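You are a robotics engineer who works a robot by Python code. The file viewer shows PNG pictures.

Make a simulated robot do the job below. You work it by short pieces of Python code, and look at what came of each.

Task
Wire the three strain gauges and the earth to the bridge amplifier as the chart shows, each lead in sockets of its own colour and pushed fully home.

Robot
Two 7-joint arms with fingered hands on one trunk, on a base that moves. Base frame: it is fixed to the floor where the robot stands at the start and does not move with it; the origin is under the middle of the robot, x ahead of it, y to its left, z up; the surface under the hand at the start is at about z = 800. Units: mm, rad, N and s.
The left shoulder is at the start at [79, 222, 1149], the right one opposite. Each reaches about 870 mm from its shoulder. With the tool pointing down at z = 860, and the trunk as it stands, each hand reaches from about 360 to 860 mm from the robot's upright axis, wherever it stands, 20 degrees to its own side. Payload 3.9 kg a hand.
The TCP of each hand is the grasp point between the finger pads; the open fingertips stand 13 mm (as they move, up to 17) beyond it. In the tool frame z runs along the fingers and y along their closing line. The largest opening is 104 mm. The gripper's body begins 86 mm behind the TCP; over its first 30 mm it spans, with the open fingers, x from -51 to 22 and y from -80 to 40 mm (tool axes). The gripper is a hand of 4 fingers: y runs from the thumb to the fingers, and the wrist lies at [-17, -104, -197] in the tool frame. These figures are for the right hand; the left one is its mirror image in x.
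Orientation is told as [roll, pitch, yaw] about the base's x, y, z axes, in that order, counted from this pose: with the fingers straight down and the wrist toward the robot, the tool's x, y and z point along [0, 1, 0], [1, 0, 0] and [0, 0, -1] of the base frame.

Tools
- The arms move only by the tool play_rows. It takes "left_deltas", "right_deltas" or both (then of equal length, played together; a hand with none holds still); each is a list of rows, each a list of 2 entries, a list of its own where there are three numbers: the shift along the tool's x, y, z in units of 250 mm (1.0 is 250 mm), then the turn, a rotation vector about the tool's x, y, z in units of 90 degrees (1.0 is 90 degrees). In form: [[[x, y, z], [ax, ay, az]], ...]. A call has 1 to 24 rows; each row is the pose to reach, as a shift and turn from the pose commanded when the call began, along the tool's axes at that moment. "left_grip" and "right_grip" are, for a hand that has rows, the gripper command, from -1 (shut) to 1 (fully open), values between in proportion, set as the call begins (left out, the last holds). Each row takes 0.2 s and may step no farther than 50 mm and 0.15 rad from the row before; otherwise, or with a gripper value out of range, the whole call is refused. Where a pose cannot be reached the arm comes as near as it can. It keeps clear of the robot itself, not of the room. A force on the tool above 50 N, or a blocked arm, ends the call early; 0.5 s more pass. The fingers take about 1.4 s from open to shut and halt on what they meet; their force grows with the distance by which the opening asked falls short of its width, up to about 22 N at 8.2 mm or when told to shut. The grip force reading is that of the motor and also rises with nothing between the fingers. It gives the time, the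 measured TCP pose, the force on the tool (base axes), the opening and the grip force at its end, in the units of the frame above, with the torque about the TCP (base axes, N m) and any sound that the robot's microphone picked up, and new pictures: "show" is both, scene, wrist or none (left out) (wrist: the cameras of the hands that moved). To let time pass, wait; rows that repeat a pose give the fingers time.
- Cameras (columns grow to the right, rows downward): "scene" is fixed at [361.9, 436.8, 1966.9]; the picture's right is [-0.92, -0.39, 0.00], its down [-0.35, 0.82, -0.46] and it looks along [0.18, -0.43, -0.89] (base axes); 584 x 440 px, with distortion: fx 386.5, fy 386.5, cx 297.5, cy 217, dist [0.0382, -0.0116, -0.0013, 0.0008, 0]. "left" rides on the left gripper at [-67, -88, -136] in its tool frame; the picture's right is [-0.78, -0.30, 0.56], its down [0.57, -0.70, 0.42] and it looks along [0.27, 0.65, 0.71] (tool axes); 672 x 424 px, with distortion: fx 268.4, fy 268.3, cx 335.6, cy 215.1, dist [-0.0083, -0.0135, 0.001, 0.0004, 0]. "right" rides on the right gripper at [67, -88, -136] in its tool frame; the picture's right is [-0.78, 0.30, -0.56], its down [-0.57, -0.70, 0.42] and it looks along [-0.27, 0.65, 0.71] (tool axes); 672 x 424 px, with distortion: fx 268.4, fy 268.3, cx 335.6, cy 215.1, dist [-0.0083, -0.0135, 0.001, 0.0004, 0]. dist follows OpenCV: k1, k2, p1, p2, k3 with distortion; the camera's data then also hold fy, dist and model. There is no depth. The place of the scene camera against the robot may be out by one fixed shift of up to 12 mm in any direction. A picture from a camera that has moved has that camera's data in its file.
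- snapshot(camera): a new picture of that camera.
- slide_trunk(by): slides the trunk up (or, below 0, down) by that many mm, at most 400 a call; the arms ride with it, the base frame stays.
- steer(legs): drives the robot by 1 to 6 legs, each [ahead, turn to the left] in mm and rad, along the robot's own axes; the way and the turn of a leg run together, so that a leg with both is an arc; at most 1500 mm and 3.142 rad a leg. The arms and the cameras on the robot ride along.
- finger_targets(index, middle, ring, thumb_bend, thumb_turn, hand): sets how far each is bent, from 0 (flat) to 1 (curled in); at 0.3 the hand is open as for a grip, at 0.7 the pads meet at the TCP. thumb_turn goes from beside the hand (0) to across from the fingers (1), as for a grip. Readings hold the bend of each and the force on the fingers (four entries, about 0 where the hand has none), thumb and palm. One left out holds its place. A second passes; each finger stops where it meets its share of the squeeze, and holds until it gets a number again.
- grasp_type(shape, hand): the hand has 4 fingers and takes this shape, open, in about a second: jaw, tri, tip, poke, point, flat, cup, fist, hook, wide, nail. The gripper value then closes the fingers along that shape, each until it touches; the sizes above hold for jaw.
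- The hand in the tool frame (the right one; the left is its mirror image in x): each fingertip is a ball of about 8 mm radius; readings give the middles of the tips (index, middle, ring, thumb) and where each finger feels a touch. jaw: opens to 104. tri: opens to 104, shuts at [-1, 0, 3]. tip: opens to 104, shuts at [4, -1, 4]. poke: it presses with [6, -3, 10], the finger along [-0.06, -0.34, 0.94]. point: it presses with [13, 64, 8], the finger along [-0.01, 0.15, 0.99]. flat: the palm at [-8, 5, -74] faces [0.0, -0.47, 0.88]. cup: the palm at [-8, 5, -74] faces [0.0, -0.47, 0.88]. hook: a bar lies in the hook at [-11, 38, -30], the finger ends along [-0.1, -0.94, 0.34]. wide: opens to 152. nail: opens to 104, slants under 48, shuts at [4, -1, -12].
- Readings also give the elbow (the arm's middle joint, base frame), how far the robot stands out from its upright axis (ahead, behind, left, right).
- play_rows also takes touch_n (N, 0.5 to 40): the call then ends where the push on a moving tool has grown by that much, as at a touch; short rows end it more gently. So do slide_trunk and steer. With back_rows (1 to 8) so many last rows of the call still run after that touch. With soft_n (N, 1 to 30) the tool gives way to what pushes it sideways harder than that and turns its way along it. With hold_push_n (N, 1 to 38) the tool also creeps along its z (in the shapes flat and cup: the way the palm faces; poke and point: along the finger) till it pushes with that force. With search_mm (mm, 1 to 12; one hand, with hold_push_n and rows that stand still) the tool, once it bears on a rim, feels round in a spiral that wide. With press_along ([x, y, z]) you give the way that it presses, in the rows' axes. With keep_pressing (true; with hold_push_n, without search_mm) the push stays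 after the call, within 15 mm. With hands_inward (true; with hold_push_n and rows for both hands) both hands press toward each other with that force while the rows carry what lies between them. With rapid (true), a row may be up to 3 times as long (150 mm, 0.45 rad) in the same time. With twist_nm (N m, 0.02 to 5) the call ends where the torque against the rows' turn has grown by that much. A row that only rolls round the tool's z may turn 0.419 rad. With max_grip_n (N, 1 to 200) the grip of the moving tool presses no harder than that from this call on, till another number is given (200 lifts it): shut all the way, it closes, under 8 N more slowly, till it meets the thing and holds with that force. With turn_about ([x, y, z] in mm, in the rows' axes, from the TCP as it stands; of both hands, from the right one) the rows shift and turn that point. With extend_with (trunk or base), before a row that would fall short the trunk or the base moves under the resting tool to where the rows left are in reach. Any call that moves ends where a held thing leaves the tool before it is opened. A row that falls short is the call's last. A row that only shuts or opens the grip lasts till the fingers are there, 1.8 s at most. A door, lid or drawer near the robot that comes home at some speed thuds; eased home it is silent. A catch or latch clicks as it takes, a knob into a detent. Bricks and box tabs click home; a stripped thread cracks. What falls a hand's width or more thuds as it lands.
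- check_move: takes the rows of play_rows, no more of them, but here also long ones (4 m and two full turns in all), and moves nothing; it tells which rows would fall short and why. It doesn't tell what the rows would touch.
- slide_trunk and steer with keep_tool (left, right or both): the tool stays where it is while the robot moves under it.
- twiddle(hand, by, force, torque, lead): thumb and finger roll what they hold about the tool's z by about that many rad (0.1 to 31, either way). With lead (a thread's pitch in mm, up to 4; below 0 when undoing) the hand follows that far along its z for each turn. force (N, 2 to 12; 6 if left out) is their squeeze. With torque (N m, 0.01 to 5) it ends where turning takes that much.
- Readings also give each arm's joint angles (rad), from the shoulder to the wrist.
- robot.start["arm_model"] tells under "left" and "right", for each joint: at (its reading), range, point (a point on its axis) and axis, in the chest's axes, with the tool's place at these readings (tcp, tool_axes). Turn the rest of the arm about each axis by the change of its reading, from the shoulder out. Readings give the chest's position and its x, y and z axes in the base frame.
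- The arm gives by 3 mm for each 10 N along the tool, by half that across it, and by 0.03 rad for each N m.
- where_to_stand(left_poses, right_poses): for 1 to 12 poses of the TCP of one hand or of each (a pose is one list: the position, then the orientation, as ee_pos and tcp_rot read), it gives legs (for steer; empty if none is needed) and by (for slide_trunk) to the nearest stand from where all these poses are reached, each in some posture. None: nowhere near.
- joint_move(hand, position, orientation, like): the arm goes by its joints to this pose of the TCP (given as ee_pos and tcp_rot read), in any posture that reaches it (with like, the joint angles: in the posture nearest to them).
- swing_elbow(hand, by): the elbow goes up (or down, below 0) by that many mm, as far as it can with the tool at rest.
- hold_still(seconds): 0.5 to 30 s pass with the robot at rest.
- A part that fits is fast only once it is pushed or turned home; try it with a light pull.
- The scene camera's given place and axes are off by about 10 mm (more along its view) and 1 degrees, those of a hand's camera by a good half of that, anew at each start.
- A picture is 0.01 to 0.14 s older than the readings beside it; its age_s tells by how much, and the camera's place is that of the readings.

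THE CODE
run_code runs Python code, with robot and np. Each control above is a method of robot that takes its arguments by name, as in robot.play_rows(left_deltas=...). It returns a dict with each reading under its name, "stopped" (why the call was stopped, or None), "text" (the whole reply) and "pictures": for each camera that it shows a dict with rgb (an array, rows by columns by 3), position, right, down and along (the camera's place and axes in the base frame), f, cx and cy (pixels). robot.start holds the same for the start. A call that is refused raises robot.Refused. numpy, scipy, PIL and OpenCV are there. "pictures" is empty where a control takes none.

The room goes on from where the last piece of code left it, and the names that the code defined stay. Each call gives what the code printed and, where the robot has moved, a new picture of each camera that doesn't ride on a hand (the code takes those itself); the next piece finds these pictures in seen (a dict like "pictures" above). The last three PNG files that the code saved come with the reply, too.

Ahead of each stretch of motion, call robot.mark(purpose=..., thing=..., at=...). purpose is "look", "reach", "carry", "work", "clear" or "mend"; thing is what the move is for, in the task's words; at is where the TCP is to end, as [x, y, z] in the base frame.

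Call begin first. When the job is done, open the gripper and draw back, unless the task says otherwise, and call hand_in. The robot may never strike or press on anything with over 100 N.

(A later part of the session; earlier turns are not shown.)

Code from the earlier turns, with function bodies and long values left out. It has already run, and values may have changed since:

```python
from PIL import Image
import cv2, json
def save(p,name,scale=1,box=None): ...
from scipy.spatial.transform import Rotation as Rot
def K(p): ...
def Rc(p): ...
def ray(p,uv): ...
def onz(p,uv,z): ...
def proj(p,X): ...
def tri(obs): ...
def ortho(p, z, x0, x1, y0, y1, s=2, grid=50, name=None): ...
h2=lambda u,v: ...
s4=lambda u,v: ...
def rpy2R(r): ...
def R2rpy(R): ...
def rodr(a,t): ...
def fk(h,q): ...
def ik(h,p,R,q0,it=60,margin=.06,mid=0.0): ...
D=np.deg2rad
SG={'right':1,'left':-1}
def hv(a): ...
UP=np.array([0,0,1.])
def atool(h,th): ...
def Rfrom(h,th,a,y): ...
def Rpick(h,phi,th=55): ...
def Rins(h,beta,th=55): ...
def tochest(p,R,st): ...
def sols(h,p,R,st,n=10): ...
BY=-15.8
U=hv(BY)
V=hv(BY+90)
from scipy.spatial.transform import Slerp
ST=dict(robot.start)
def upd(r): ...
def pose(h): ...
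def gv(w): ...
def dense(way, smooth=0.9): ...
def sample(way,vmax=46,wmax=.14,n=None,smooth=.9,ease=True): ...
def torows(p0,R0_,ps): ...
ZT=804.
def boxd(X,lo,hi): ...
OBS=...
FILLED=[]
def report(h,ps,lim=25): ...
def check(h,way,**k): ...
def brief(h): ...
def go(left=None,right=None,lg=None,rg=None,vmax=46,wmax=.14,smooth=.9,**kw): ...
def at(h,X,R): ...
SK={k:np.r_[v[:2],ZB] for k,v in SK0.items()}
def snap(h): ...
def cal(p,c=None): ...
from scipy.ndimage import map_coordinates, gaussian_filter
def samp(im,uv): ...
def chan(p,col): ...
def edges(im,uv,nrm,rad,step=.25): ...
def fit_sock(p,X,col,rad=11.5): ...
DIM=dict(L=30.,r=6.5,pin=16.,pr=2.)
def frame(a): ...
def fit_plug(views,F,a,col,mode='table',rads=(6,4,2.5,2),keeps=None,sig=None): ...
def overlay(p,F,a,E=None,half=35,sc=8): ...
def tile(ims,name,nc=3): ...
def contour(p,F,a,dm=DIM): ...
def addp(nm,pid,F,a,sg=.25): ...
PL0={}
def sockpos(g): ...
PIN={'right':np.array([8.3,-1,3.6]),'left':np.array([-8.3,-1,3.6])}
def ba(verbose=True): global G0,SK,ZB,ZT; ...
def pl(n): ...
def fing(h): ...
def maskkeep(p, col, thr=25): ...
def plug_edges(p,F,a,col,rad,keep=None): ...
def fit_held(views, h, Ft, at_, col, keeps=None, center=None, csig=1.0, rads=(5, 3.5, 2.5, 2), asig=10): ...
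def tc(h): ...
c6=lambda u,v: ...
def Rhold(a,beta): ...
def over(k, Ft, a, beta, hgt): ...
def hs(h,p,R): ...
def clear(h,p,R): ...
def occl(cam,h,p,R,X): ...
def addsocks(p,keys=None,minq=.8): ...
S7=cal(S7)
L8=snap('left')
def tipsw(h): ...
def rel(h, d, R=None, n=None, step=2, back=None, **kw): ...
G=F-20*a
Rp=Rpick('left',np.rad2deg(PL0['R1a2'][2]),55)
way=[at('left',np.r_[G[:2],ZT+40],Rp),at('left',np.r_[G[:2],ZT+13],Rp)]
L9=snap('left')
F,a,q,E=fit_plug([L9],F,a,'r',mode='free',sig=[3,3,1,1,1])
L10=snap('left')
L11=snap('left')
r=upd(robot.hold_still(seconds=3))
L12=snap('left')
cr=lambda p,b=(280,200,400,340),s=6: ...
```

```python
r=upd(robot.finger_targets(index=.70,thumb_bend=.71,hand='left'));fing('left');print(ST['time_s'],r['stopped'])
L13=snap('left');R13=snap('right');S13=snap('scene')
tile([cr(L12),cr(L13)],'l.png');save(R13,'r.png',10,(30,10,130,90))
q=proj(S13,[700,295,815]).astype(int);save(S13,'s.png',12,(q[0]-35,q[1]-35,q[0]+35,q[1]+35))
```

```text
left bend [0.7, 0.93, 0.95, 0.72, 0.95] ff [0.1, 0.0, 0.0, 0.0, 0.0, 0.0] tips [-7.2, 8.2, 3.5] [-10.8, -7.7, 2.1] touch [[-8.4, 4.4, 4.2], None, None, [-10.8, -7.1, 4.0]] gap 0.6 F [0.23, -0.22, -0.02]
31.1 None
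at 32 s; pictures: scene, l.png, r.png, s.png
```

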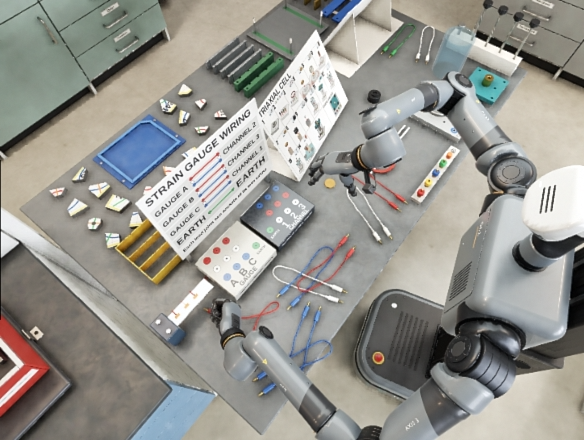

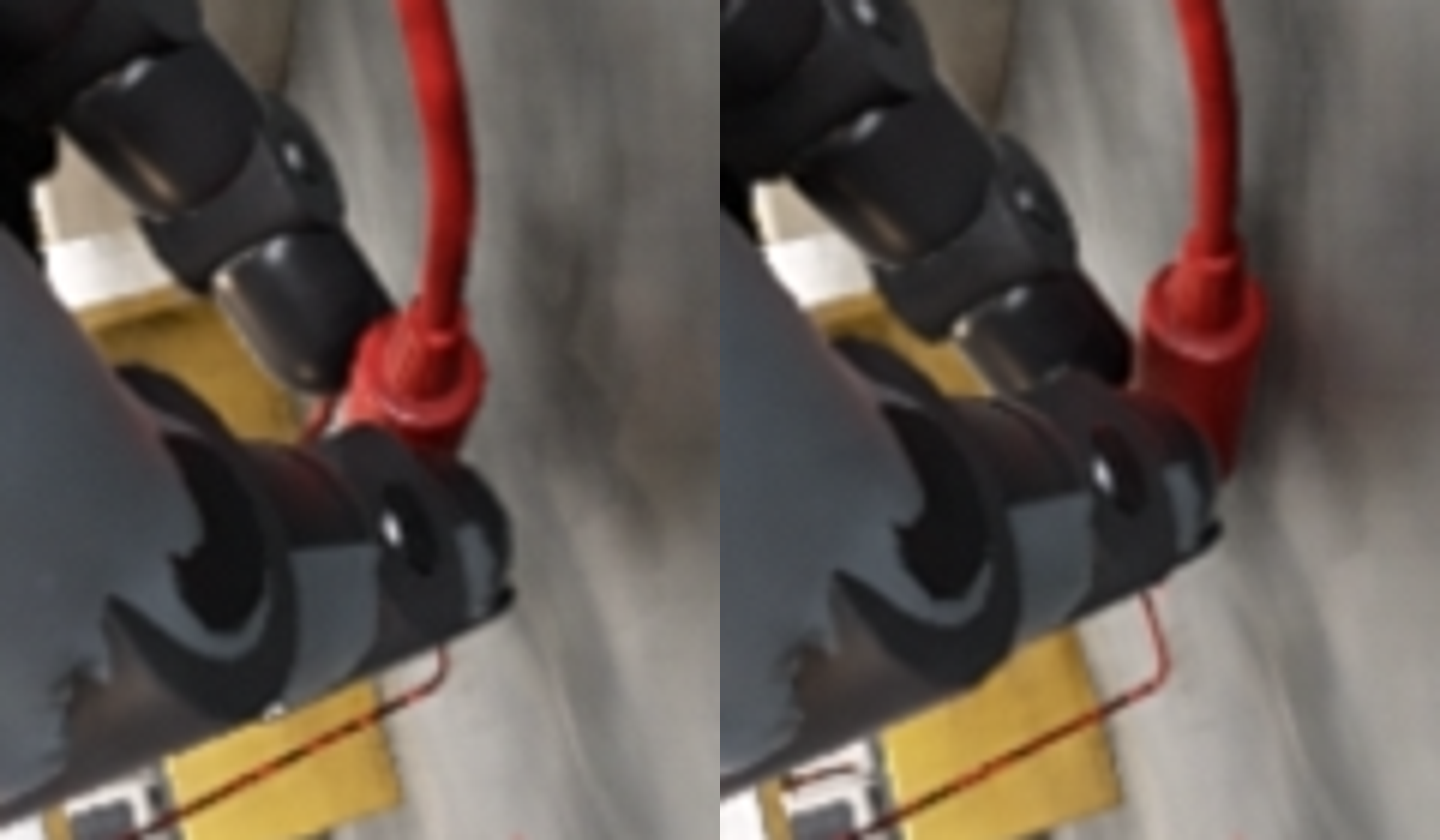

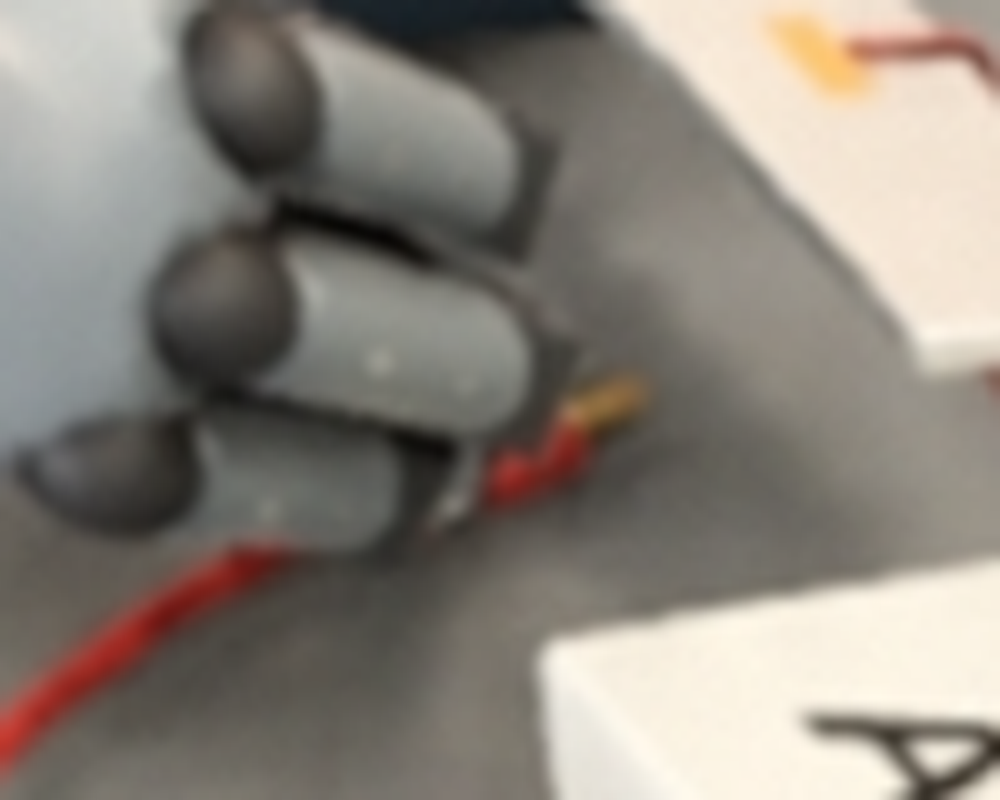

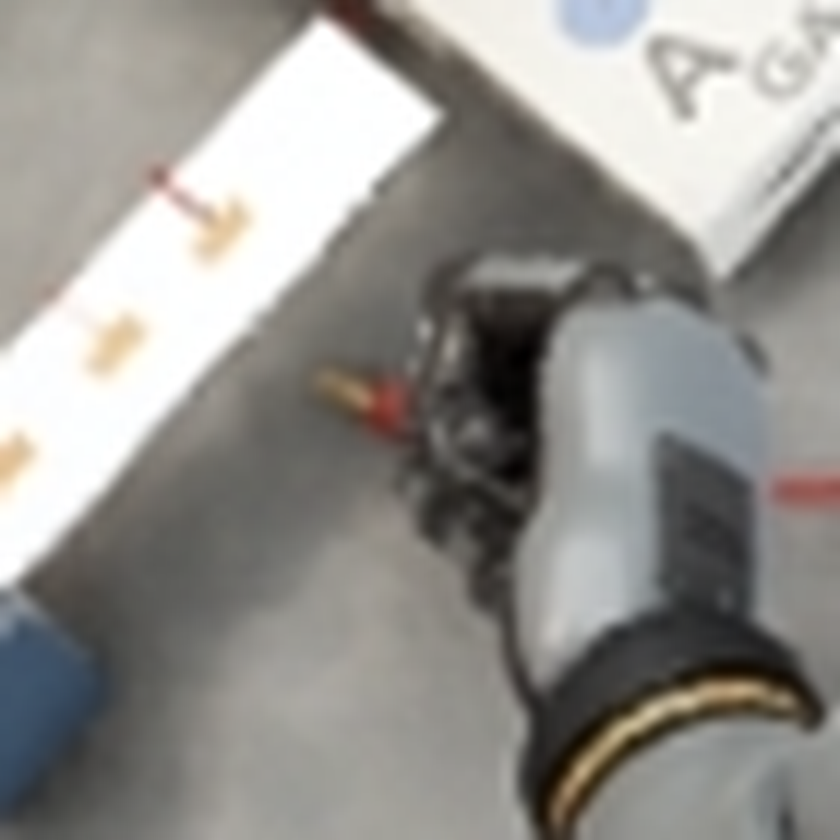

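```python
OTH={'left':'right','right':'left'}
def M_(h,v): return np.array(v,float)*[SG[h],1,1]
SKEW=11.
PN=lambda h:M_(h,[4.7,-.7,-12.2])
AN=lambda h:M_(h,[-np.cos(D(SKEW)),np.sin(D(SKEW)),0])
PT=lambda h:M_(h,[-1.7,1.3,4.])
def align(a_t,b_t,a_w,b_w):
    def fr(a,b): a=np.array(a,float);a/=np.linalg.norm(a);b=np.array(b,float)-(np.array(b)@a)*a;b/=np.linalg.norm(b);return np.c_[a,b,np.cross(a,b)]
    return fr(a_w,b_w)@fr(a_t,b_t).T
def Rnail(h,phi): return align(AN(h),[0,0,1],hv(phi),-UP)
def nailpose(h,F,a,hgt=9.,s=7.5):
    R=Rnail(h,np.rad2deg(np.arctan2(a[1],a[0])));G=F-s*a
    return np.r_[G[:2],ZT+hgt]-R@PN(h),R
def hover(h,F,a,hgt=70): p,R=nailpose(h,F,a,hgt);return p+R@M_(h,[-14,-14,0]),R
# hand models (right hand; mirrored for the left)
COMMON=[[12,26,-69,13],[-11,28,-69,13],[-36,26,-67,13],[0,-45,-85,25],[-35,0,-80,16],[-33,-30,-110,18],[0,0,-90,22],[-17,-60,-138,40],[-17,-85,-170,45],[-17,-104,-197,55],[67,-86,-134,23],[30,-75,-138,12],[-33,26,-39,10],[-31,2,-37,9]]
CN='imcp mmcp rmcp tbase palm1 palm2 palm3 flange w1 wrist cam arm rpip rdip'.split()
def model(h,shape,gap=12):
    g=gap/2+7.75
    if shape=='nail': X=[[8.3,g-.7,-12,7.75],[9.5,g+15,-20,9.5],[11,g+22,-40,10],[1.1,-g-.7,-12.5,7.75],[1,-g-19,-20,11],[1,-g-28,-50,15],[-11,26,-37,10],[-11,3,-35,9]];N='itip idip ipip ttip tip_ tmcp mpip mdip'.split()
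    else: X=[[7.5,g-2,4,7.75],[9,g+9,-12,9.5],[11,g+18,-34,10],[0,-g+1,3.5,7.75],[0,-g-4,-18,11],[0,-g-20,-48,15],[-11,g-2,4,7.75],[-11,g+9,-12,9.5],[-11,g+18,-34,10],[0,-g-2.6,12,2],[5,-g-2.6,12,2],[-5,-g-2.6,12,2],[7.5,g-3,10.5,2.5],[-11,g-3,10.5,2.5]];N='itip idip ipip ttip tip_ tmcp mtip mdip mpip tn tn1 tn2 in mn'.split()
    X=np.array(X+COMMON,float);X[:,0]*=SG[h];return X,N+CN
SHP={'left':('nail',12),'right':('tri',12)}
def clear(h,p,R):
    Xm,N=model(h,*SHP[h]);X=Xm[:,:3]@R.T+p;r=Xm[:,3];B=np.c_[X@U,X@V,X[:,2]];o={}
    for k,(lo,hi) in OBS.items(): o[k]=boxd(B,lo,hi)-r
    o['chart']=np.maximum(((761+(B[:,2]-865)*.135)-B[:,0])*.99,np.maximum(np.maximum(-15-B[:,1],B[:,1]-422),B[:,2]-1175))-r
    o['triax']=np.maximum(625+(X[:,2]-805)*.25-X[:,0],np.maximum(X[:,1]+230,np.maximum(-720-X[:,1],X[:,2]-1130)))-r
    for k in FILLED:
        s=SK[k];dz=np.maximum(X[:,2]-(s[2]+34),0);o['plug'+k]=np.hypot(np.linalg.norm(X[:,:2]-s[:2],axis=1),dz)-6-r
    return o,N
def report(h,ps,lim=25,quiet=False):
    best={}
    for i,(p,R) in enumerate(ps):
        o,N=clear(h,p,R)
        for k,d in o.items():
            j=d.argmin()
            if k not in best or d[j]<best[k][0]: best[k]=(round(float(d[j]),1),N[j],i)
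    if not quiet: print(h,len(ps),'rows',{k:v for k,v in best.items() if v[0]<lim})
    return best
def handgap(PL,PR,n=3):
    (A,NA),(B,NB)=model('left',*SHP['left']),model('right',*SHP['right'])
    d=np.linalg.norm((A[:,:3]@PL[1].T+PL[0])[:,None]-(B[:,:3]@PR[1].T+PR[0])[None],axis=2)-A[:,3][:,None]-B[:,3][None]
    return [(round(float(d.flat[k]),1),NA[k//len(B)],NB[k%len(B)]) for k in np.argsort(d,axis=None)[:n]]
def present(h,X,head,lean=25):
    # picker h holds the pinch at X; head: heading of its y; the plug's rear leans toward the other hand
    side=hv(head+90*SG[h]);a=-np.cos(D(lean))*UP-np.sin(D(lean))*side
    R=align(AN(h),[0,0,1],a,side-UP*.01);return np.array(X,float)-R@PN(h),R
def AT(h,side): return np.array([0,-np.sin(D(side)),np.cos(D(side))])
def take(g,F,a,Rpicker,az=40,side=10,s=23.5,back=0):
    # placer g round the rear of the plug (F,a)
    y1=Rpicker[:,1]-(Rpicker[:,1]@a)*a;y=rodr(-a,D(az*SG[g]))@y1
    R=align(AT(g,side),[0,1,0],a,y);return F-(s+back)*a-R@PT(g),R
def inspose(g,k,beta,side=10,hgt=-17,s=23.5,Ft=None,at_=None):
    a=AT(g,side) if at_ is None else at_;Ft=PT(g)+s*a if Ft is None else Ft
    R=align(a,[0,1,0],-UP,hv(beta+BY));return SK[k]+[0,0,hgt]-R@(Ft+17*a),R
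st=(0,0,0,1146)
for head in (-10,10,30):
  for az in (20,40,60):
    PLp=present('left',[500,110,900],head);a=PLp[1]@AN('left');F=PLp[0]+PLp[1]@PN('left')+7.5*a
    SHP['right']=('tri',22);PRp=take('right',F,a,PLp[1],az)
    print(head,az,handgap(PLp,PRp),bool(sols('left',*PLp,st)),bool(sols('right',*PRp,st)))
SHP['right']=('tri',20)
for side in (0,12):
  for k in ('1r','1b','Cr','Br','Ar','Ab'):
    print(side,k,[(b,report('right',[inspose('right',k,b,side)],quiet=True)['chart'][0]) for b in range(-45,91,15) if sols('right',*inspose('right',k,b,side,15),st,6)])
```

```text
-10 20 [(-0.4, 'ttip', 'tn1'), (0.1, 'ttip', 'ttip'), (0.1, 'ttip', 'tn')] True True
-10 40 [(1.9, 'itip', 'mn'), (2.0, 'ttip', 'tn1'), (2.5, 'ttip', 'ttip')] True True
-10 60 [(4.1, 'itip', 'mn'), (4.4, 'itip', 'mtip'), (5.9, 'ttip', 'ttip')] True True
10 20 [(-0.4, 'ttip', 'tn1'), (0.1, 'ttip', 'ttip'), (0.1, 'ttip', 'tn')] True True
10 40 [(1.9, 'itip', 'mn'), (2.0, 'ttip', 'tn1'), (2.5, 'ttip', 'ttip')] True True
10 60 [(4.1, 'itip', 'mn'), (4.4, 'itip', 'mtip'), (5.9, 'ttip', 'ttip')] True True
30 20 [(-0.4, 'ttip', 'tn1'), (0.1, 'ttip', 'ttip'), (0.1, 'ttip', 'tn')] True True
30 40 [(1.9, 'itip', 'mn'), (2.0, 'ttip', 'tn1'), (2.5, 'ttip', 'ttip')] True True
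30 60 [(4.1, 'itip', 'mn'), (4.4, 'itip', 'mtip'), (5.9, 'ttip', 'ttip')] True True
0 1r [(-45, 53.3), (-30, 50.4), (-15, 50.1), (0, 52.2), (15, 50.9), (30, 49.5), (45, 46.4), (60, 46.0), (75, 48.5), (90, 47.9)]
0 1b [(-45, 11.5), (-30, 8.7), (-15, 8.3), (0, 10.4), (15, 9.2), (30, 7.8), (45, 4.6), (60, 4.3), (75, 6.8), (90, 6.2)]
0 Cr []
0 Br []
0 Ar []
0 Ab []
12 1r [(-45, 60.2), (-30, 58.7), (-15, 59.2), (0, 61.6), (15, 60.1), (30, 59.0), (45, 54.9), (60, 53.1), (75, 52.9), (90, 44.4)]
12 1b [(-45, 18.4), (-30, 17.0), (-15, 17.5), (0, 19.8), (15, 18.3), (30, 17.2), (60, 11.4), (75, 11.2), (90, 2.7)]
12 Cr [(15, 18.7), (30, 17.6), (45, 13.5), (60, 11.7)]
12 Br []
12 Ar []
12 Ab [(15, 102.3), (30, 101.2), (45, 97.2), (60, 95.4), (75, 95.2)]
at 32 s; pictures: none, as the robot has not moved
```

```python
S7=cal(S7);F,a,q,E=fit_plug([S7],[556,408,ZT+6],hv(97),'r',rads=(3,2,1.5));print(F,a,q)
Fb,ab=F,a
way=[(pose('left')[0]+[-25,10,55],pose('left')[1]),hover('left',F,a)];ps=check('left',way)
robot.mark(purpose='reach',thing='red lead, first plug',at=(F-7*a).tolist())
r=upd(robot.grasp_type(shape='nail',hand='left'))
r=go(left=way,lg=gv(24));fing('left')
L14=snap('left');S14=snap('scene');save(L14,'l.png',2)
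F,a,q,E=fit_plug([L14],F,a,'r');print(F,a,q);tile([overlay(L14,F,a,E[0],50,8)],'o.png')
```

```text
[553.16 406.78 805.55] [-0.13  0.99  0.  ] 0.98
left 17 rows {}
every row is in reach
left fingertips at the last pose, as now bent (base frame): [[545.0, 407.0, 854.0], [528.0, 420.0, 904.0], [518.0, 437.0, 912.0], [530.0, 400.0, 855.0]]
left t 36.7 stop: None p [534.5, 412.1, 857.5] F [0.0, -0.3, -0.3] T [0.05, -0.03, 0.03] gap 23.6 grip 0.1 ff [0.0, 0.0, 0.0, 0.0, 0.0, 0.1] q [0.031, 0.632, 0.063, 2.025, 0.367, -1.44, 0.52]
   err [-1.08 -0.71  0.15] [ 0.    0.   -0.04]
left bend [0.72, 0.93, 0.95, 0.5, 1.0] ff [0.0, 0.0, 0.0, 0.0, 0.0, 0.1] tips [-8.7, 18.2, -12.6] [-0.4, -21.7, -12.5] touch [[-8.4, 4.4, 4.2], None, None, [-10.8, -7.1, 4.0]] gap 23.6 F [0.23, -0.22, -0.02]
[552.7  406.4  805.55] [-0.13  0.99  0.  ] 0.92
at 37 s; pictures: scene, l.png, o.png
```

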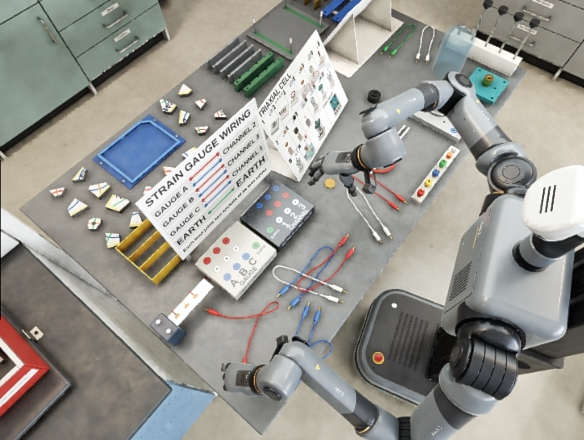

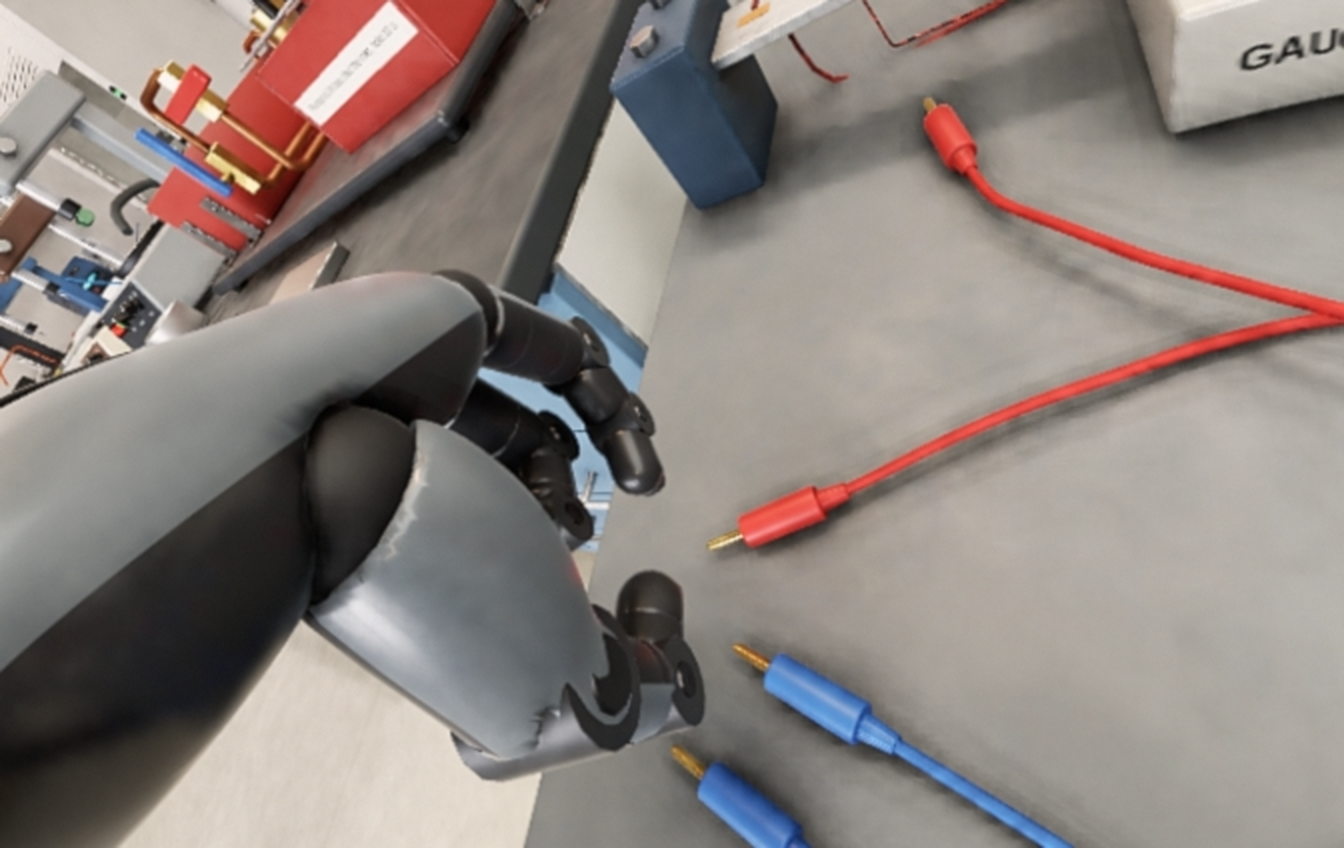

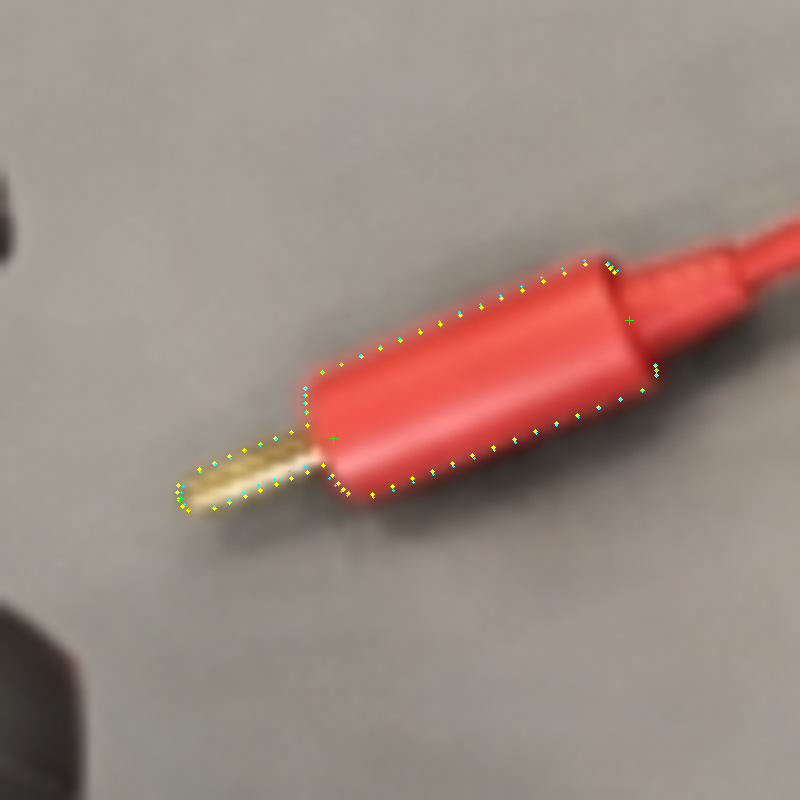

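```python
Z=[[0,0,0],[0,0,0]]
def grab(h,F,a,s=7.5,lift=24):
    T=nailpose(h,F,a,14,s)
    go(**{h:[(T[0]+[0,0,18],T[1]),T]},vmax=30,smooth=.5)
    e=T[0]-pose(h)[0];e[2]=0
    r=upd(robot.play_rows(**{h+'_deltas':[[(pose(h)[1].T@e*.7/250).tolist(),[0,0,0]]]*3},hold_push_n=3));brief(h);fing(h);print(tipsw(h))
    return r
def shut(h,lift=24):
    r=upd(robot.play_rows(**{h+'_deltas':[Z]*4,h+'_grip':-1},max_grip_n=5,hold_push_n=3));brief(h);fing(h)
    r=rel(h,[0,0,lift],step=8);fing(h)
grab('left',F,a)
shut('left')
L15=snap('left');L15['hp']=pose('left');save(L15,'l.png',6,(270,180,450,340))
```

```text
left t 38.0 stop: None p [553.3, 402.8, 802.7] F [0.6, 0.8, 0.6] T [0.01, 0.06, 0.04] gap 23.6 grip 0.0 ff [0.0, 0.0, 0.1, 0.0, 0.0, 0.0] q [0.04, 0.585, -0.024, 1.89, 0.291, -1.3, 0.529]
   err [ 0.46 -0.84  1.35] [ 0.06  0.2  -0.09]
left t 38.8 stop: None p [552.1, 402.5, 798.7] F [-0.1, 0.6, -0.2] T [0.03, 0.02, -0.02] gap 23.6 grip 0.0 ff [0.0, 0.0, 0.0, 0.0, 0.1, 0.0] q [0.038, 0.583, -0.024, 1.883, 0.29, -1.292, 0.527]
left bend [0.72, 0.93, 0.95, 0.5, 1.0] ff [0.0, 0.0, 0.0, 0.0, 0.1, 0.0] tips [-8.7, 18.2, -12.6] [-0.4, -21.7, -12.5] touch [[-8.4, 4.4, 4.2], None, None, [-10.8, -7.1, 4.0]] gap 23.6 F [0.47, 0.13, 0.07]
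(array([572.15, 399.89, 811.23]), array([531.65, 395.34, 811.26]))
left t 41.7 stop: None p [552.3, 404.1, 798.7] F [-0.7, 0.5, 2.6] T [-0.01, 0.0, 0.02] gap 6.0 grip 4.6 ff [5.0, 0.0, 0.0, 0.0, 5.6, 0.0] q [0.037, 0.581, -0.026, 1.881, 0.286, -1.288, 0.527]
left bend [0.75, 1.0, 1.0, 0.5, 1.0] ff [5.0, 0.0, 0.0, 0.0, 5.6, 0.0] tips [-7.5, 8.3, -12.4] [1.1, -14.0, -12.6] touch [[-5.3, 3.0, -7.8], None, None, [-1.5, -8.0, -11.6]] gap 6.0 F [-0.77, -0.06, 3.1]
left t 42.7 stop: None p [552.5, 403.8, 821.4] F [-0.3, 0.0, -0.7] T [-0.02, -0.02, 0.02] gap 5.2 grip 5.1 ff [4.5, 0.0, 0.0, 0.0, 4.3, 0.0] q [0.054, 0.597, -0.005, 1.922, 0.311, -1.347, 0.525]
left bend [0.75, 1.0, 1.0, 0.5, 1.0] ff [4.5, 0.0, 0.0, 0.0, 4.3, 0.0] tips [-7.5, 8.3, -12.4] [1.1, -14.0, -12.6] touch [[-4.1, 3.2, -7.3], None, None, [-1.7, -7.9, -9.8]] gap 5.2 F [-0.77, -0.06, 3.1]
at 43 s; pictures: scene, l.png
```

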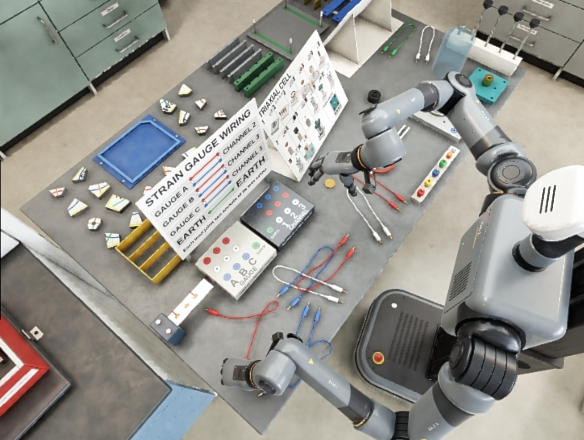

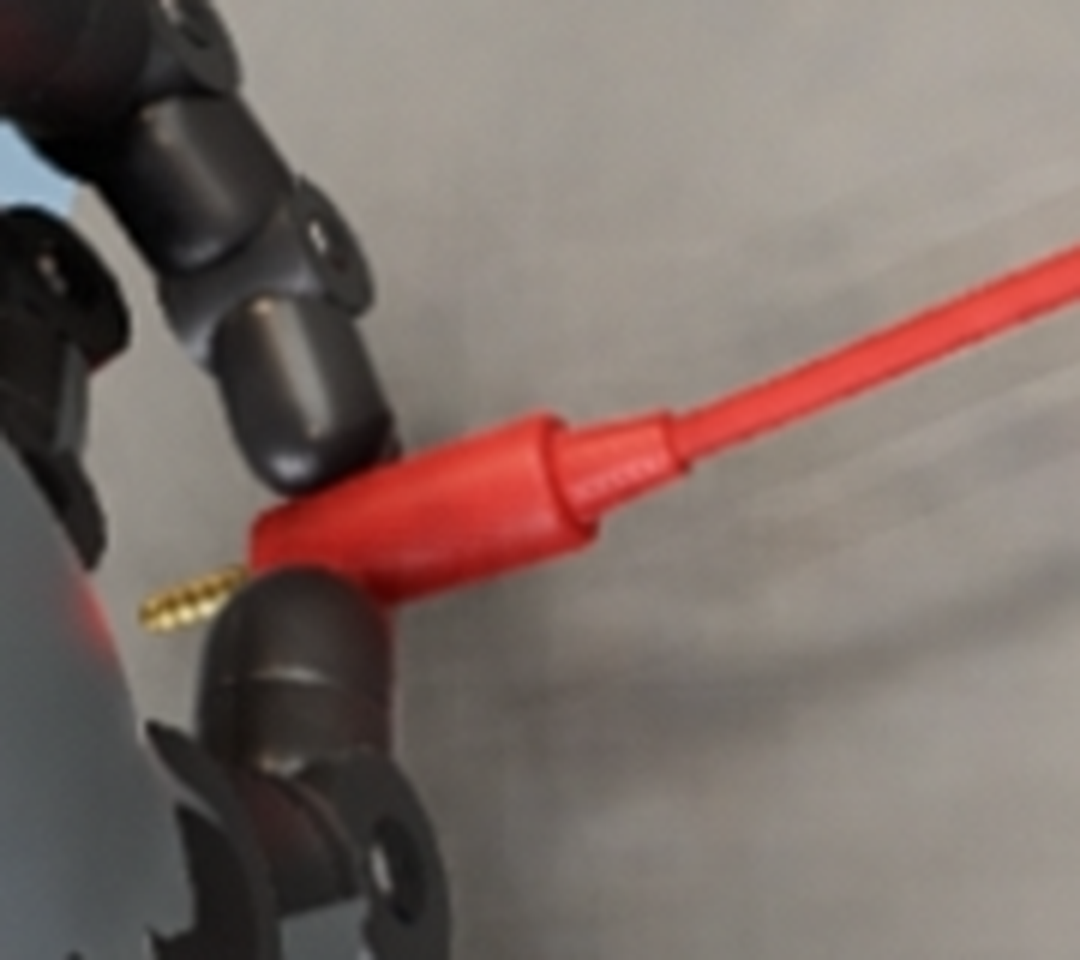

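```python
c15=lambda u,v:((u+.5)/6-.5+270,(v+.5)/6-.5+180)
tpolyL=[c15(*q) for q in [(195,680),(215,600),(260,565),(330,560),(385,600),(400,680),(400,760),(195,760)]]
p,R=pose('left');F0=R.T@(F+[0,0,23]-p);a0=R.T@a;print(F0,a0)
Ft,at_,ims=fit_held([L15],'left',F0,a0,'r',[[tpolyL]],None)
S15=snap('scene');ims.append(overlay(S15,p+R@Ft,R@at_,None,15,18));tile(ims,'o.png')
print('axis at pinch',Ft-7.5*at_)
```

```text
[ 2.43  0.99 -7.14] [0.98 0.19 0.  ]
held F [10.65 10.25 12.59] a [ 0.99  0.09 -0.12] tip [27.45 11.81 10.53] theta -7.0 side 5.3 grip s None
axis at pinch [ 3.24  9.56 13.5 ]
at 43 s; pictures: o.png
```

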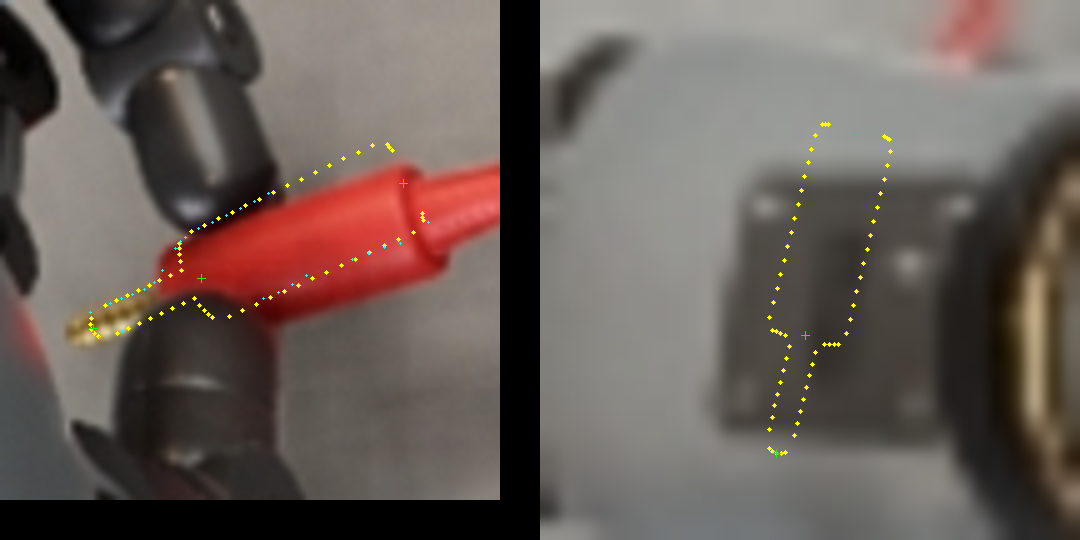

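```python
def coarse(p,F,a,col,keep=None,span=12,rot=16,step=1.):
    P,N,T,Sx=contour(p,F,a);uv=proj(p,P);tg=proj(p,P+.3*N)-uv;n=np.c_[tg[:,1],-tg[:,0]];n/=np.linalg.norm(n,axis=1)[:,None]
    cs=np.where(T==2,-DIM['L']/2,np.where(T==3,DIM['pin']-4,Sx));n*=np.sign(((uv-proj(p,F+cs[:,None]*a))*n).sum(1))[:,None]
    pin=(T==1)|(T==3);c=proj(p,F-10*a);sg=.7 if p['cam']=='scene' else 1.
    G={}
    for nm,ch in (('b',col),('g','gold')):
        im=gaussian_filter(chan(p,ch),sg);gy,gx=np.gradient(im)
        if keep:
            m=np.ones(im.shape,np.uint8)
            for poly in keep: cv2.fillPoly(m,[np.round(poly).astype(np.int32)],0)
            gx=gx*m;gy=gy*m
        G[nm]=(gx,gy)
    d=np.arange(-span,span+.01,step);dx,dy=np.meshgrid(d,d);sh=np.c_[dx.ravel(),dy.ravel()];best=(-1e9,)
    wt=np.where(T==2,1.5,1.)
    for t in D(np.arange(-rot,rot+.1,2)):
        Rm=np.array([[np.cos(t),-np.sin(t)],[np.sin(t),np.cos(t)]]);q=(uv-c)@Rm.T+c;nn=n@Rm.T;pts=q[None]+sh[:,None];sc=0
        for nm,m,cap in (('b',~pin,18),('g',pin,10)):
            v=-(samp(G[nm][0],pts[:,m])*nn[m,0]+samp(G[nm][1],pts[:,m])*nn[m,1]);sc=sc+(np.tanh(v/cap)*wt[m]).sum(1)
        sc=sc-.004*(sh**2).sum(1)-3*t*t;j=sc.argmax()
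        if sc[j]>best[0]: best=(sc[j],Rm,sh[j])
    _,Rm,s=best;E=np.array([F-30*a,F+17*a]);u=(proj(p,E)-c)@Rm.T+c+s
    return u,E
def coarse3(p,F,a,col,table=False,**k):
    u,E=coarse(p,F,a,col,**k)
    E2=onz(p,u,F[2]) if table else p['position']+ray(p,u)*np.linalg.norm(E-p['position'],axis=1)[:,None]
    a2=E2[1]-E2[0];a2/=np.linalg.norm(a2);return E2.mean(0)+6.5*a2,a2
def held(h,views,Ft,at_,col,keeps=None,center=None,**k):
    p,R=views[0]['hp'];F,a=coarse3(views[0],p+R@Ft,R@at_,col,keep=keeps[0] if keeps else None)
    return fit_held(views,h,R.T@(F-p),R.T@a,col,keeps,center,rads=(3,2.5,2,2),**k)
Ft,at_,ims=held('left',[L15],np.array([3.5,-1,-7.]),np.array([.96,.28,0]),'r',[[tpolyL]],None,asig=5);tile(ims,'o.png')
print('axis at pinch',Ft-7.5*at_)
```

```text
held F [ 1.85 -4.12 -7.29] a [0.96 0.27 0.  ] tip [18.23  0.43 -7.28] theta 0.0 side 15.5 grip s None
axis at pinch [-5.38 -6.13 -7.29]
at 43 s; pictures: o.png
```

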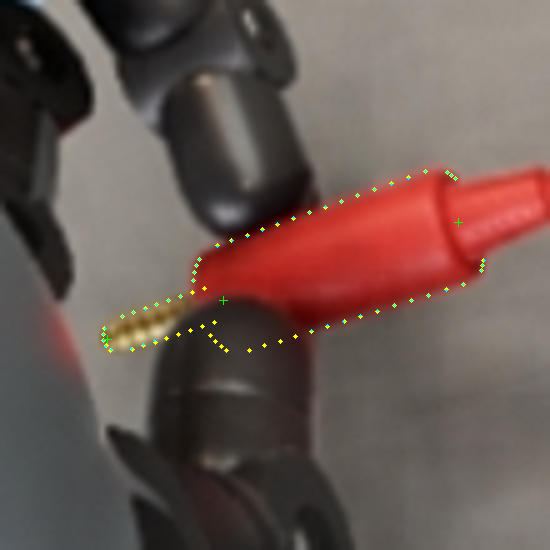

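```python
def present(h,X,head,lean=25,Ft=None,at_=None):
    side=hv(head+90*SG[h]);a=-np.cos(D(lean))*UP-np.sin(D(lean))*side
    at_=M_(h,[-.965,.26,0]) if at_ is None else at_;Ft=M_(h,[-4,-.5,-4.5]) if Ft is None else Ft
    R=align(at_,[0,0,1],a,side-UP*.01);p=np.array(X,float)-R@Ft
    return (p,R),np.array(X,float),a
def take(g,F,a,Rpicker,az=20,side=10,s=23.5,back=0,lat=0):
    y1=Rpicker[:,1]-(Rpicker[:,1]@a)*a;y=rodr(-a,D(az*SG[g]))@y1
    R=align(AT(g,side),[0,1,0],a,y);return F-(s+back)*a-R@(PT(g)+M_(g,[lat,0,0])),R
def check2(left,right,**k):
    n=max(len(sample([pose(h)]+w,**k)) for h,w in (('left',left),('right',right)))
    PS={h:sample([pose(h)]+w,n=n,**k) for h,w in (('left',left),('right',right))}
    for h in PS: report(h,PS[h])
    g=[handgap(a,b,1)[0] for a,b in zip(PS['left'],PS['right'])];i=int(np.argmin([x[0] for x in g]));print('hands',g[i],i)
    idx=np.unique(np.linspace(0,n-1,min(24,n)).round().astype(int))
    r=robot.check_move(**{h+'_deltas':torows(*pose(h),[PS[h][i] for i in idx]) for h in PS});print([l for l in r['text'].split('\n') if 'fingertips' not in l]);return PS
PLp,Fw,aw=present('left',[520,150,895],15,28)
SHP['right']=('tri',24)
for az in (0,15,30): print(az,handgap(PLp,take('right',Fw,aw,PLp[1],az)))
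p,R=pose('left');sl=Slerp([0,1],Rot.from_matrix([R,PLp[1]]))
wl=[(p*.65+PLp[0]*.35+[0,0,50],sl(.3).as_matrix()),PLp]
pre=take('right',Fw,aw,PLp[1],18,back=65,lat=15)
check2(wl,[pre]);
check2(wl+[PLp],[pre,take('right',Fw,aw,PLp[1],18)]);
```

```text
0 [(-1.0, 'tip_', 'tn1'), (-0.2, 'tip_', 'ttip'), (0.0, 'ttip', 'ttip')]
15 [(2.7, 'ttip', 'ttip'), (2.8, 'itip', 'in'), (3.3, 'tip_', 'tn1')]
30 [(3.6, 'itip', 'mn'), (4.1, 'itip', 'mtip'), (5.6, 'itip', 'in')]
left 10 rows {}
right 10 rows {}
hands (58.1, 'tip_', 'tn1') 9
['every row is in reach']
left 10 rows {}
right 10 rows {}
hands (3.3, 'ttip', 'ttip') 9
['every row is in reach']
at 43 s; pictures: scene
```

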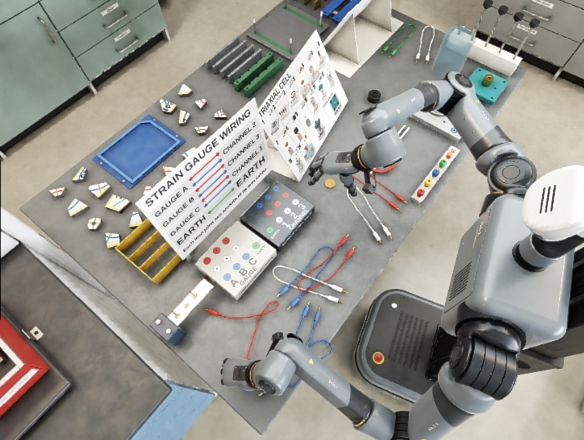

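```python
robot.mark(purpose='carry',thing='red lead, first plug',at=PLp[0].tolist())
r=upd(robot.grasp_type(shape='tri',hand='right'));print(r['right_fingertips'],r['right_bend']);fing('left')
r=go(left=wl,right=[pre],rg=gv(26),vmax=40,wmax=.12,max_grip_n=5);fing('left');print(r['right_fingertips'],r['right_bend'])
L16=snap('left');R16=snap('right')
save(L16,'l.png',2);save(R16,'r.png',2)
```

```text
[[11.1, 59.3, 2.7], [-11.2, 60.1, 3.8], [-30.0, -8.4, -49.4], [-0.2, -59.9, 0.9]] [0.3, 0.3, 0.92, 0.3, 0.98]
left bend [0.75, 1.0, 1.0, 0.5, 1.0] ff [4.3, 0.0, 0.0, 0.1, 4.2, 0.0] tips [-7.5, 8.3, -12.4] [1.1, -14.0, -12.6] touch [[-3.8, 3.6, -7.0], None, None, [-0.7, -8.5, -9.2]] gap 5.2 F [-0.77, -0.06, 3.1]
left t 46.3 stop: None p [523.1, 145.1, 894.6] F [0.5, 0.6, 0.6] T [0.02, 0.02, 0.0] gap 5.8 grip 5.4 ff [4.0, 0.0, 0.1, 0.1, 4.1, 0.0] q [-0.148, 0.209, -0.093, 2.293, 0.571, -1.134, 1.115]
   err [ 0.15  0.24 -1.58] [ 0.03 -0.16  0.2 ]
right t 46.3 stop: None p [537.1, 98.7, 971.3] F [0.5, -0.3, -0.1] T [-0.03, 0.01, 0.0] gap 25.6 grip 0.0 ff [0.0, 0.0, 0.0, 0.0, 0.0, 0.0] q [0.922, 0.778, -0.831, 1.819, -2.114, 0.745, -2.388]
   err [0.71 1.25 1.11] [-0.09 -0.13  0.01]
left bend [0.75, 1.0, 1.0, 0.5, 1.0] ff [4.0, 0.0, 0.1, 0.1, 4.1, 0.0] tips [-7.5, 8.3, -12.4] [-1.5, -13.8, -14.0] touch [[-5.6, 3.1, -8.7], None, None, [-2.3, -7.8, -10.8]] gap 5.8 F [-0.77, -0.06, 3.1]
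[[8.5, 19.8, 4.0], [-10.4, 21.1, 4.0], [-29.8, -7.4, -54.4], [-0.3, -21.9, 2.2]] [0.61, 0.6, 0.95, 0.61, 1.0]
at 46 s; pictures: scene, l.png, r.png
```

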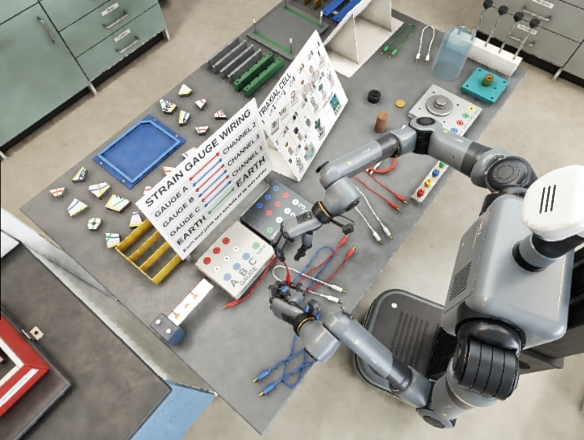

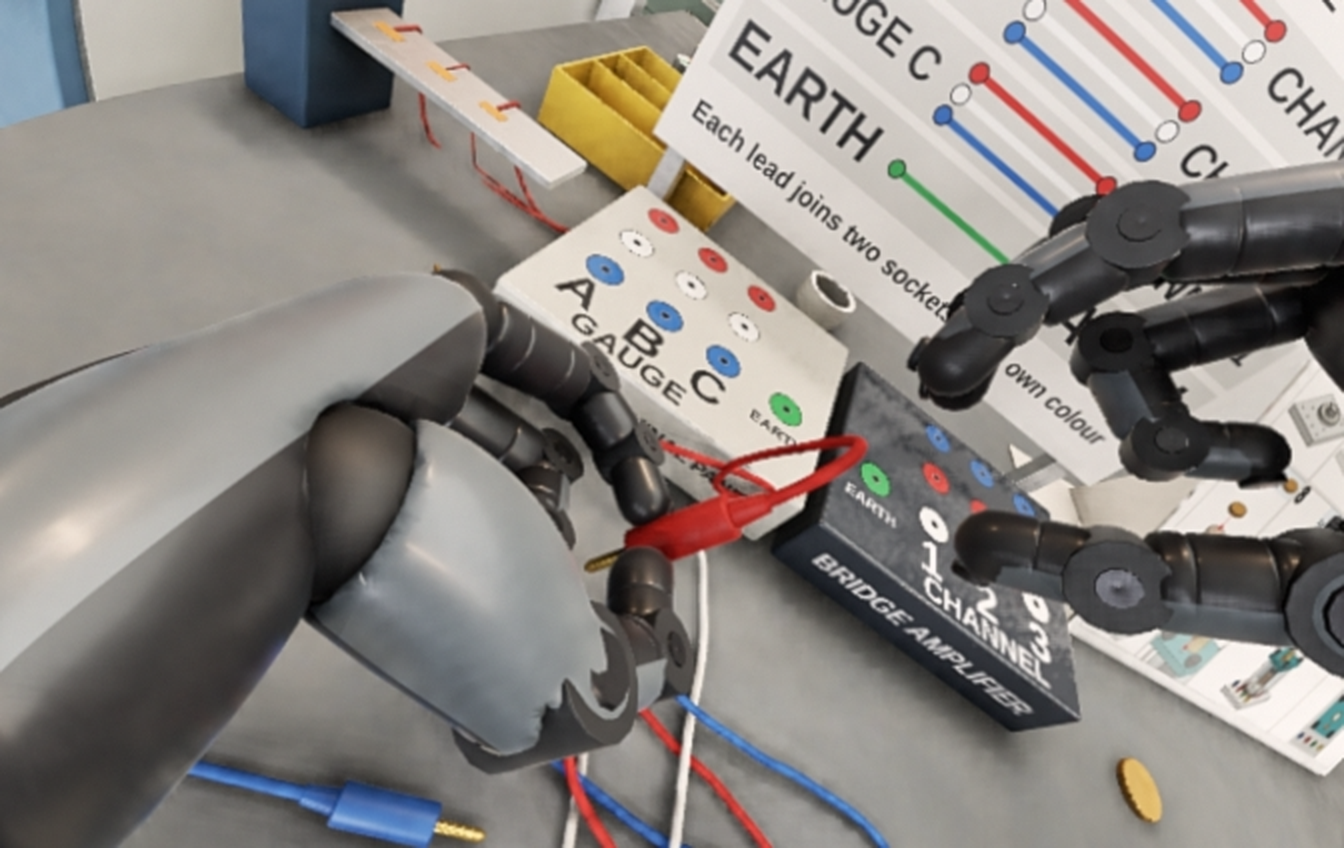

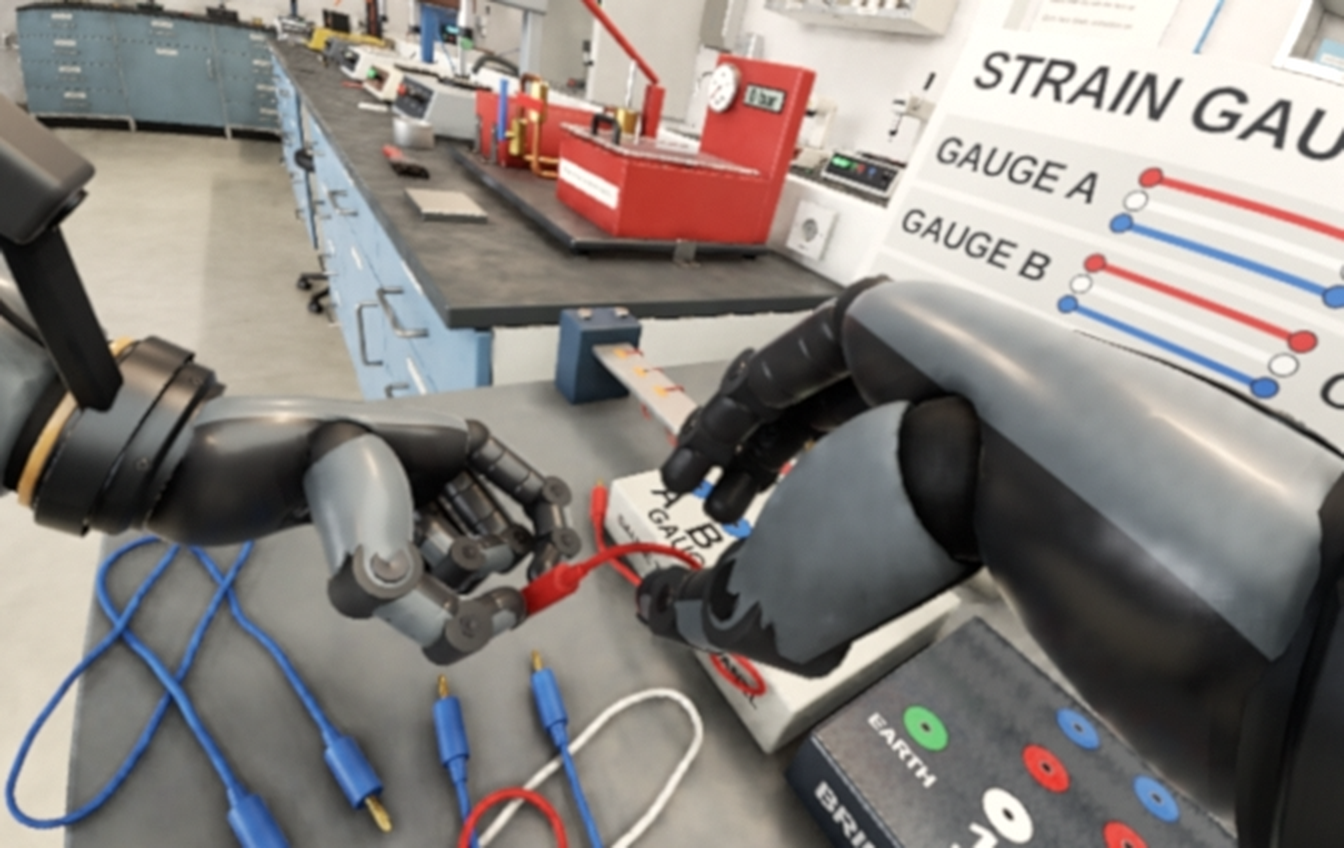

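```python
addsocks(L16);addsocks(R16,['Eg','1w','1r','1b','2b','2r']);ba()
L16=cal(L16);R16=cal(R16)
for q in (L16,R16): q['hp']=pose('left')
p,R=pose('left')
rpoly=[h2(*q) for q in [(440,590),(500,585),(527,592),(530,625),(500,660),(440,660)]]
Ft,at_,ims=held('left',[L16,R16],Ft,at_,'r',[[tpolyL],[rpoly]],None);tile(ims,'o.png')
print('axis at pinch',Ft-7.5*at_)
```

```text
27 left [('Ab', [-0.4, 1.0]), ('Aw', [-0.2, 1.1]), ('Ar', [-0.2, 1.0]), ('Bb', [-0.4, 1.0]), ('Bw', [-0.3, 1.0]), ('Br', [-0.2, 1.0]), ('Cb', [-0.4, 0.9]), ('Cw', [-0.4, 0.9]), ('Cr', [-0.3, 0.9]), ('Gg', [-0.5, 1.0]), ('Eg', [-0.5, 1.0]), ('1w', [-0.2, 1.2]), ('1r', [-0.2, 1.1]), ('1b', [-0.2, 1.0]), ('2b', [-0.1, 1.1])]
28 right [('Eg', [-0.3, -0.9]), ('1w', [-0.3, -1.1]), ('1r', [-0.4, -1.1]), ('1b', [-0.4, -1.1]), ('2b', [-0.4, -1.2])]
left [ 1.63  0.39 13.56  0.25  4.52 -1.81] +- [0.36 0.35 0.54 1.01 1.04 1.  ]
right [-4.16  1.31  2.32 -5.    0.71  9.67] +- [0.69 0.63 0.64 1.45 1.28 1.13]
scene [-6.01  8.86  2.9  -8.9   1.9   7.79] +- [4.25 4.08 1.57 3.23 3.38 1.68]
grid [704.11 187.68 637.47 -47.99 844.23 -15.78 -15.77  42.16  46.19] +- [0.5  0.35 0.54 0.56 0.38 0.07 0.07 0.07 0.09] ZT 799.32 +- 0.37
sock rms {1: 0.06, 2: 0.05, 0: 0.04, 11: 0.05, 12: 0.04, 14: 0.11, 27: 0.05, 28: 0.03}
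plug [1.14 0.82 0.85 0.73 0.68 0.6  0.62 0.39 0.06 0.11 0.21 0.14 0.48 1.13 0.77 0.24 0.36 0.87 1.26 1.04 0.8  0.44 0.58 0.55 0.18] tips [array([-1.66, -1.05])]
pose nuisance rms [0.22 0.27 0.25 0.45 0.42 0.4 ]
held F [  2.68  -2.52 -10.27] a [ 0.98  0.2  -0.08] tip [ 19.26   0.94 -11.7 ] theta -4.9 side 11.7 grip s None
axis at pinch [-4.64 -4.05 -9.64]
at 46 s; pictures: o.png
```

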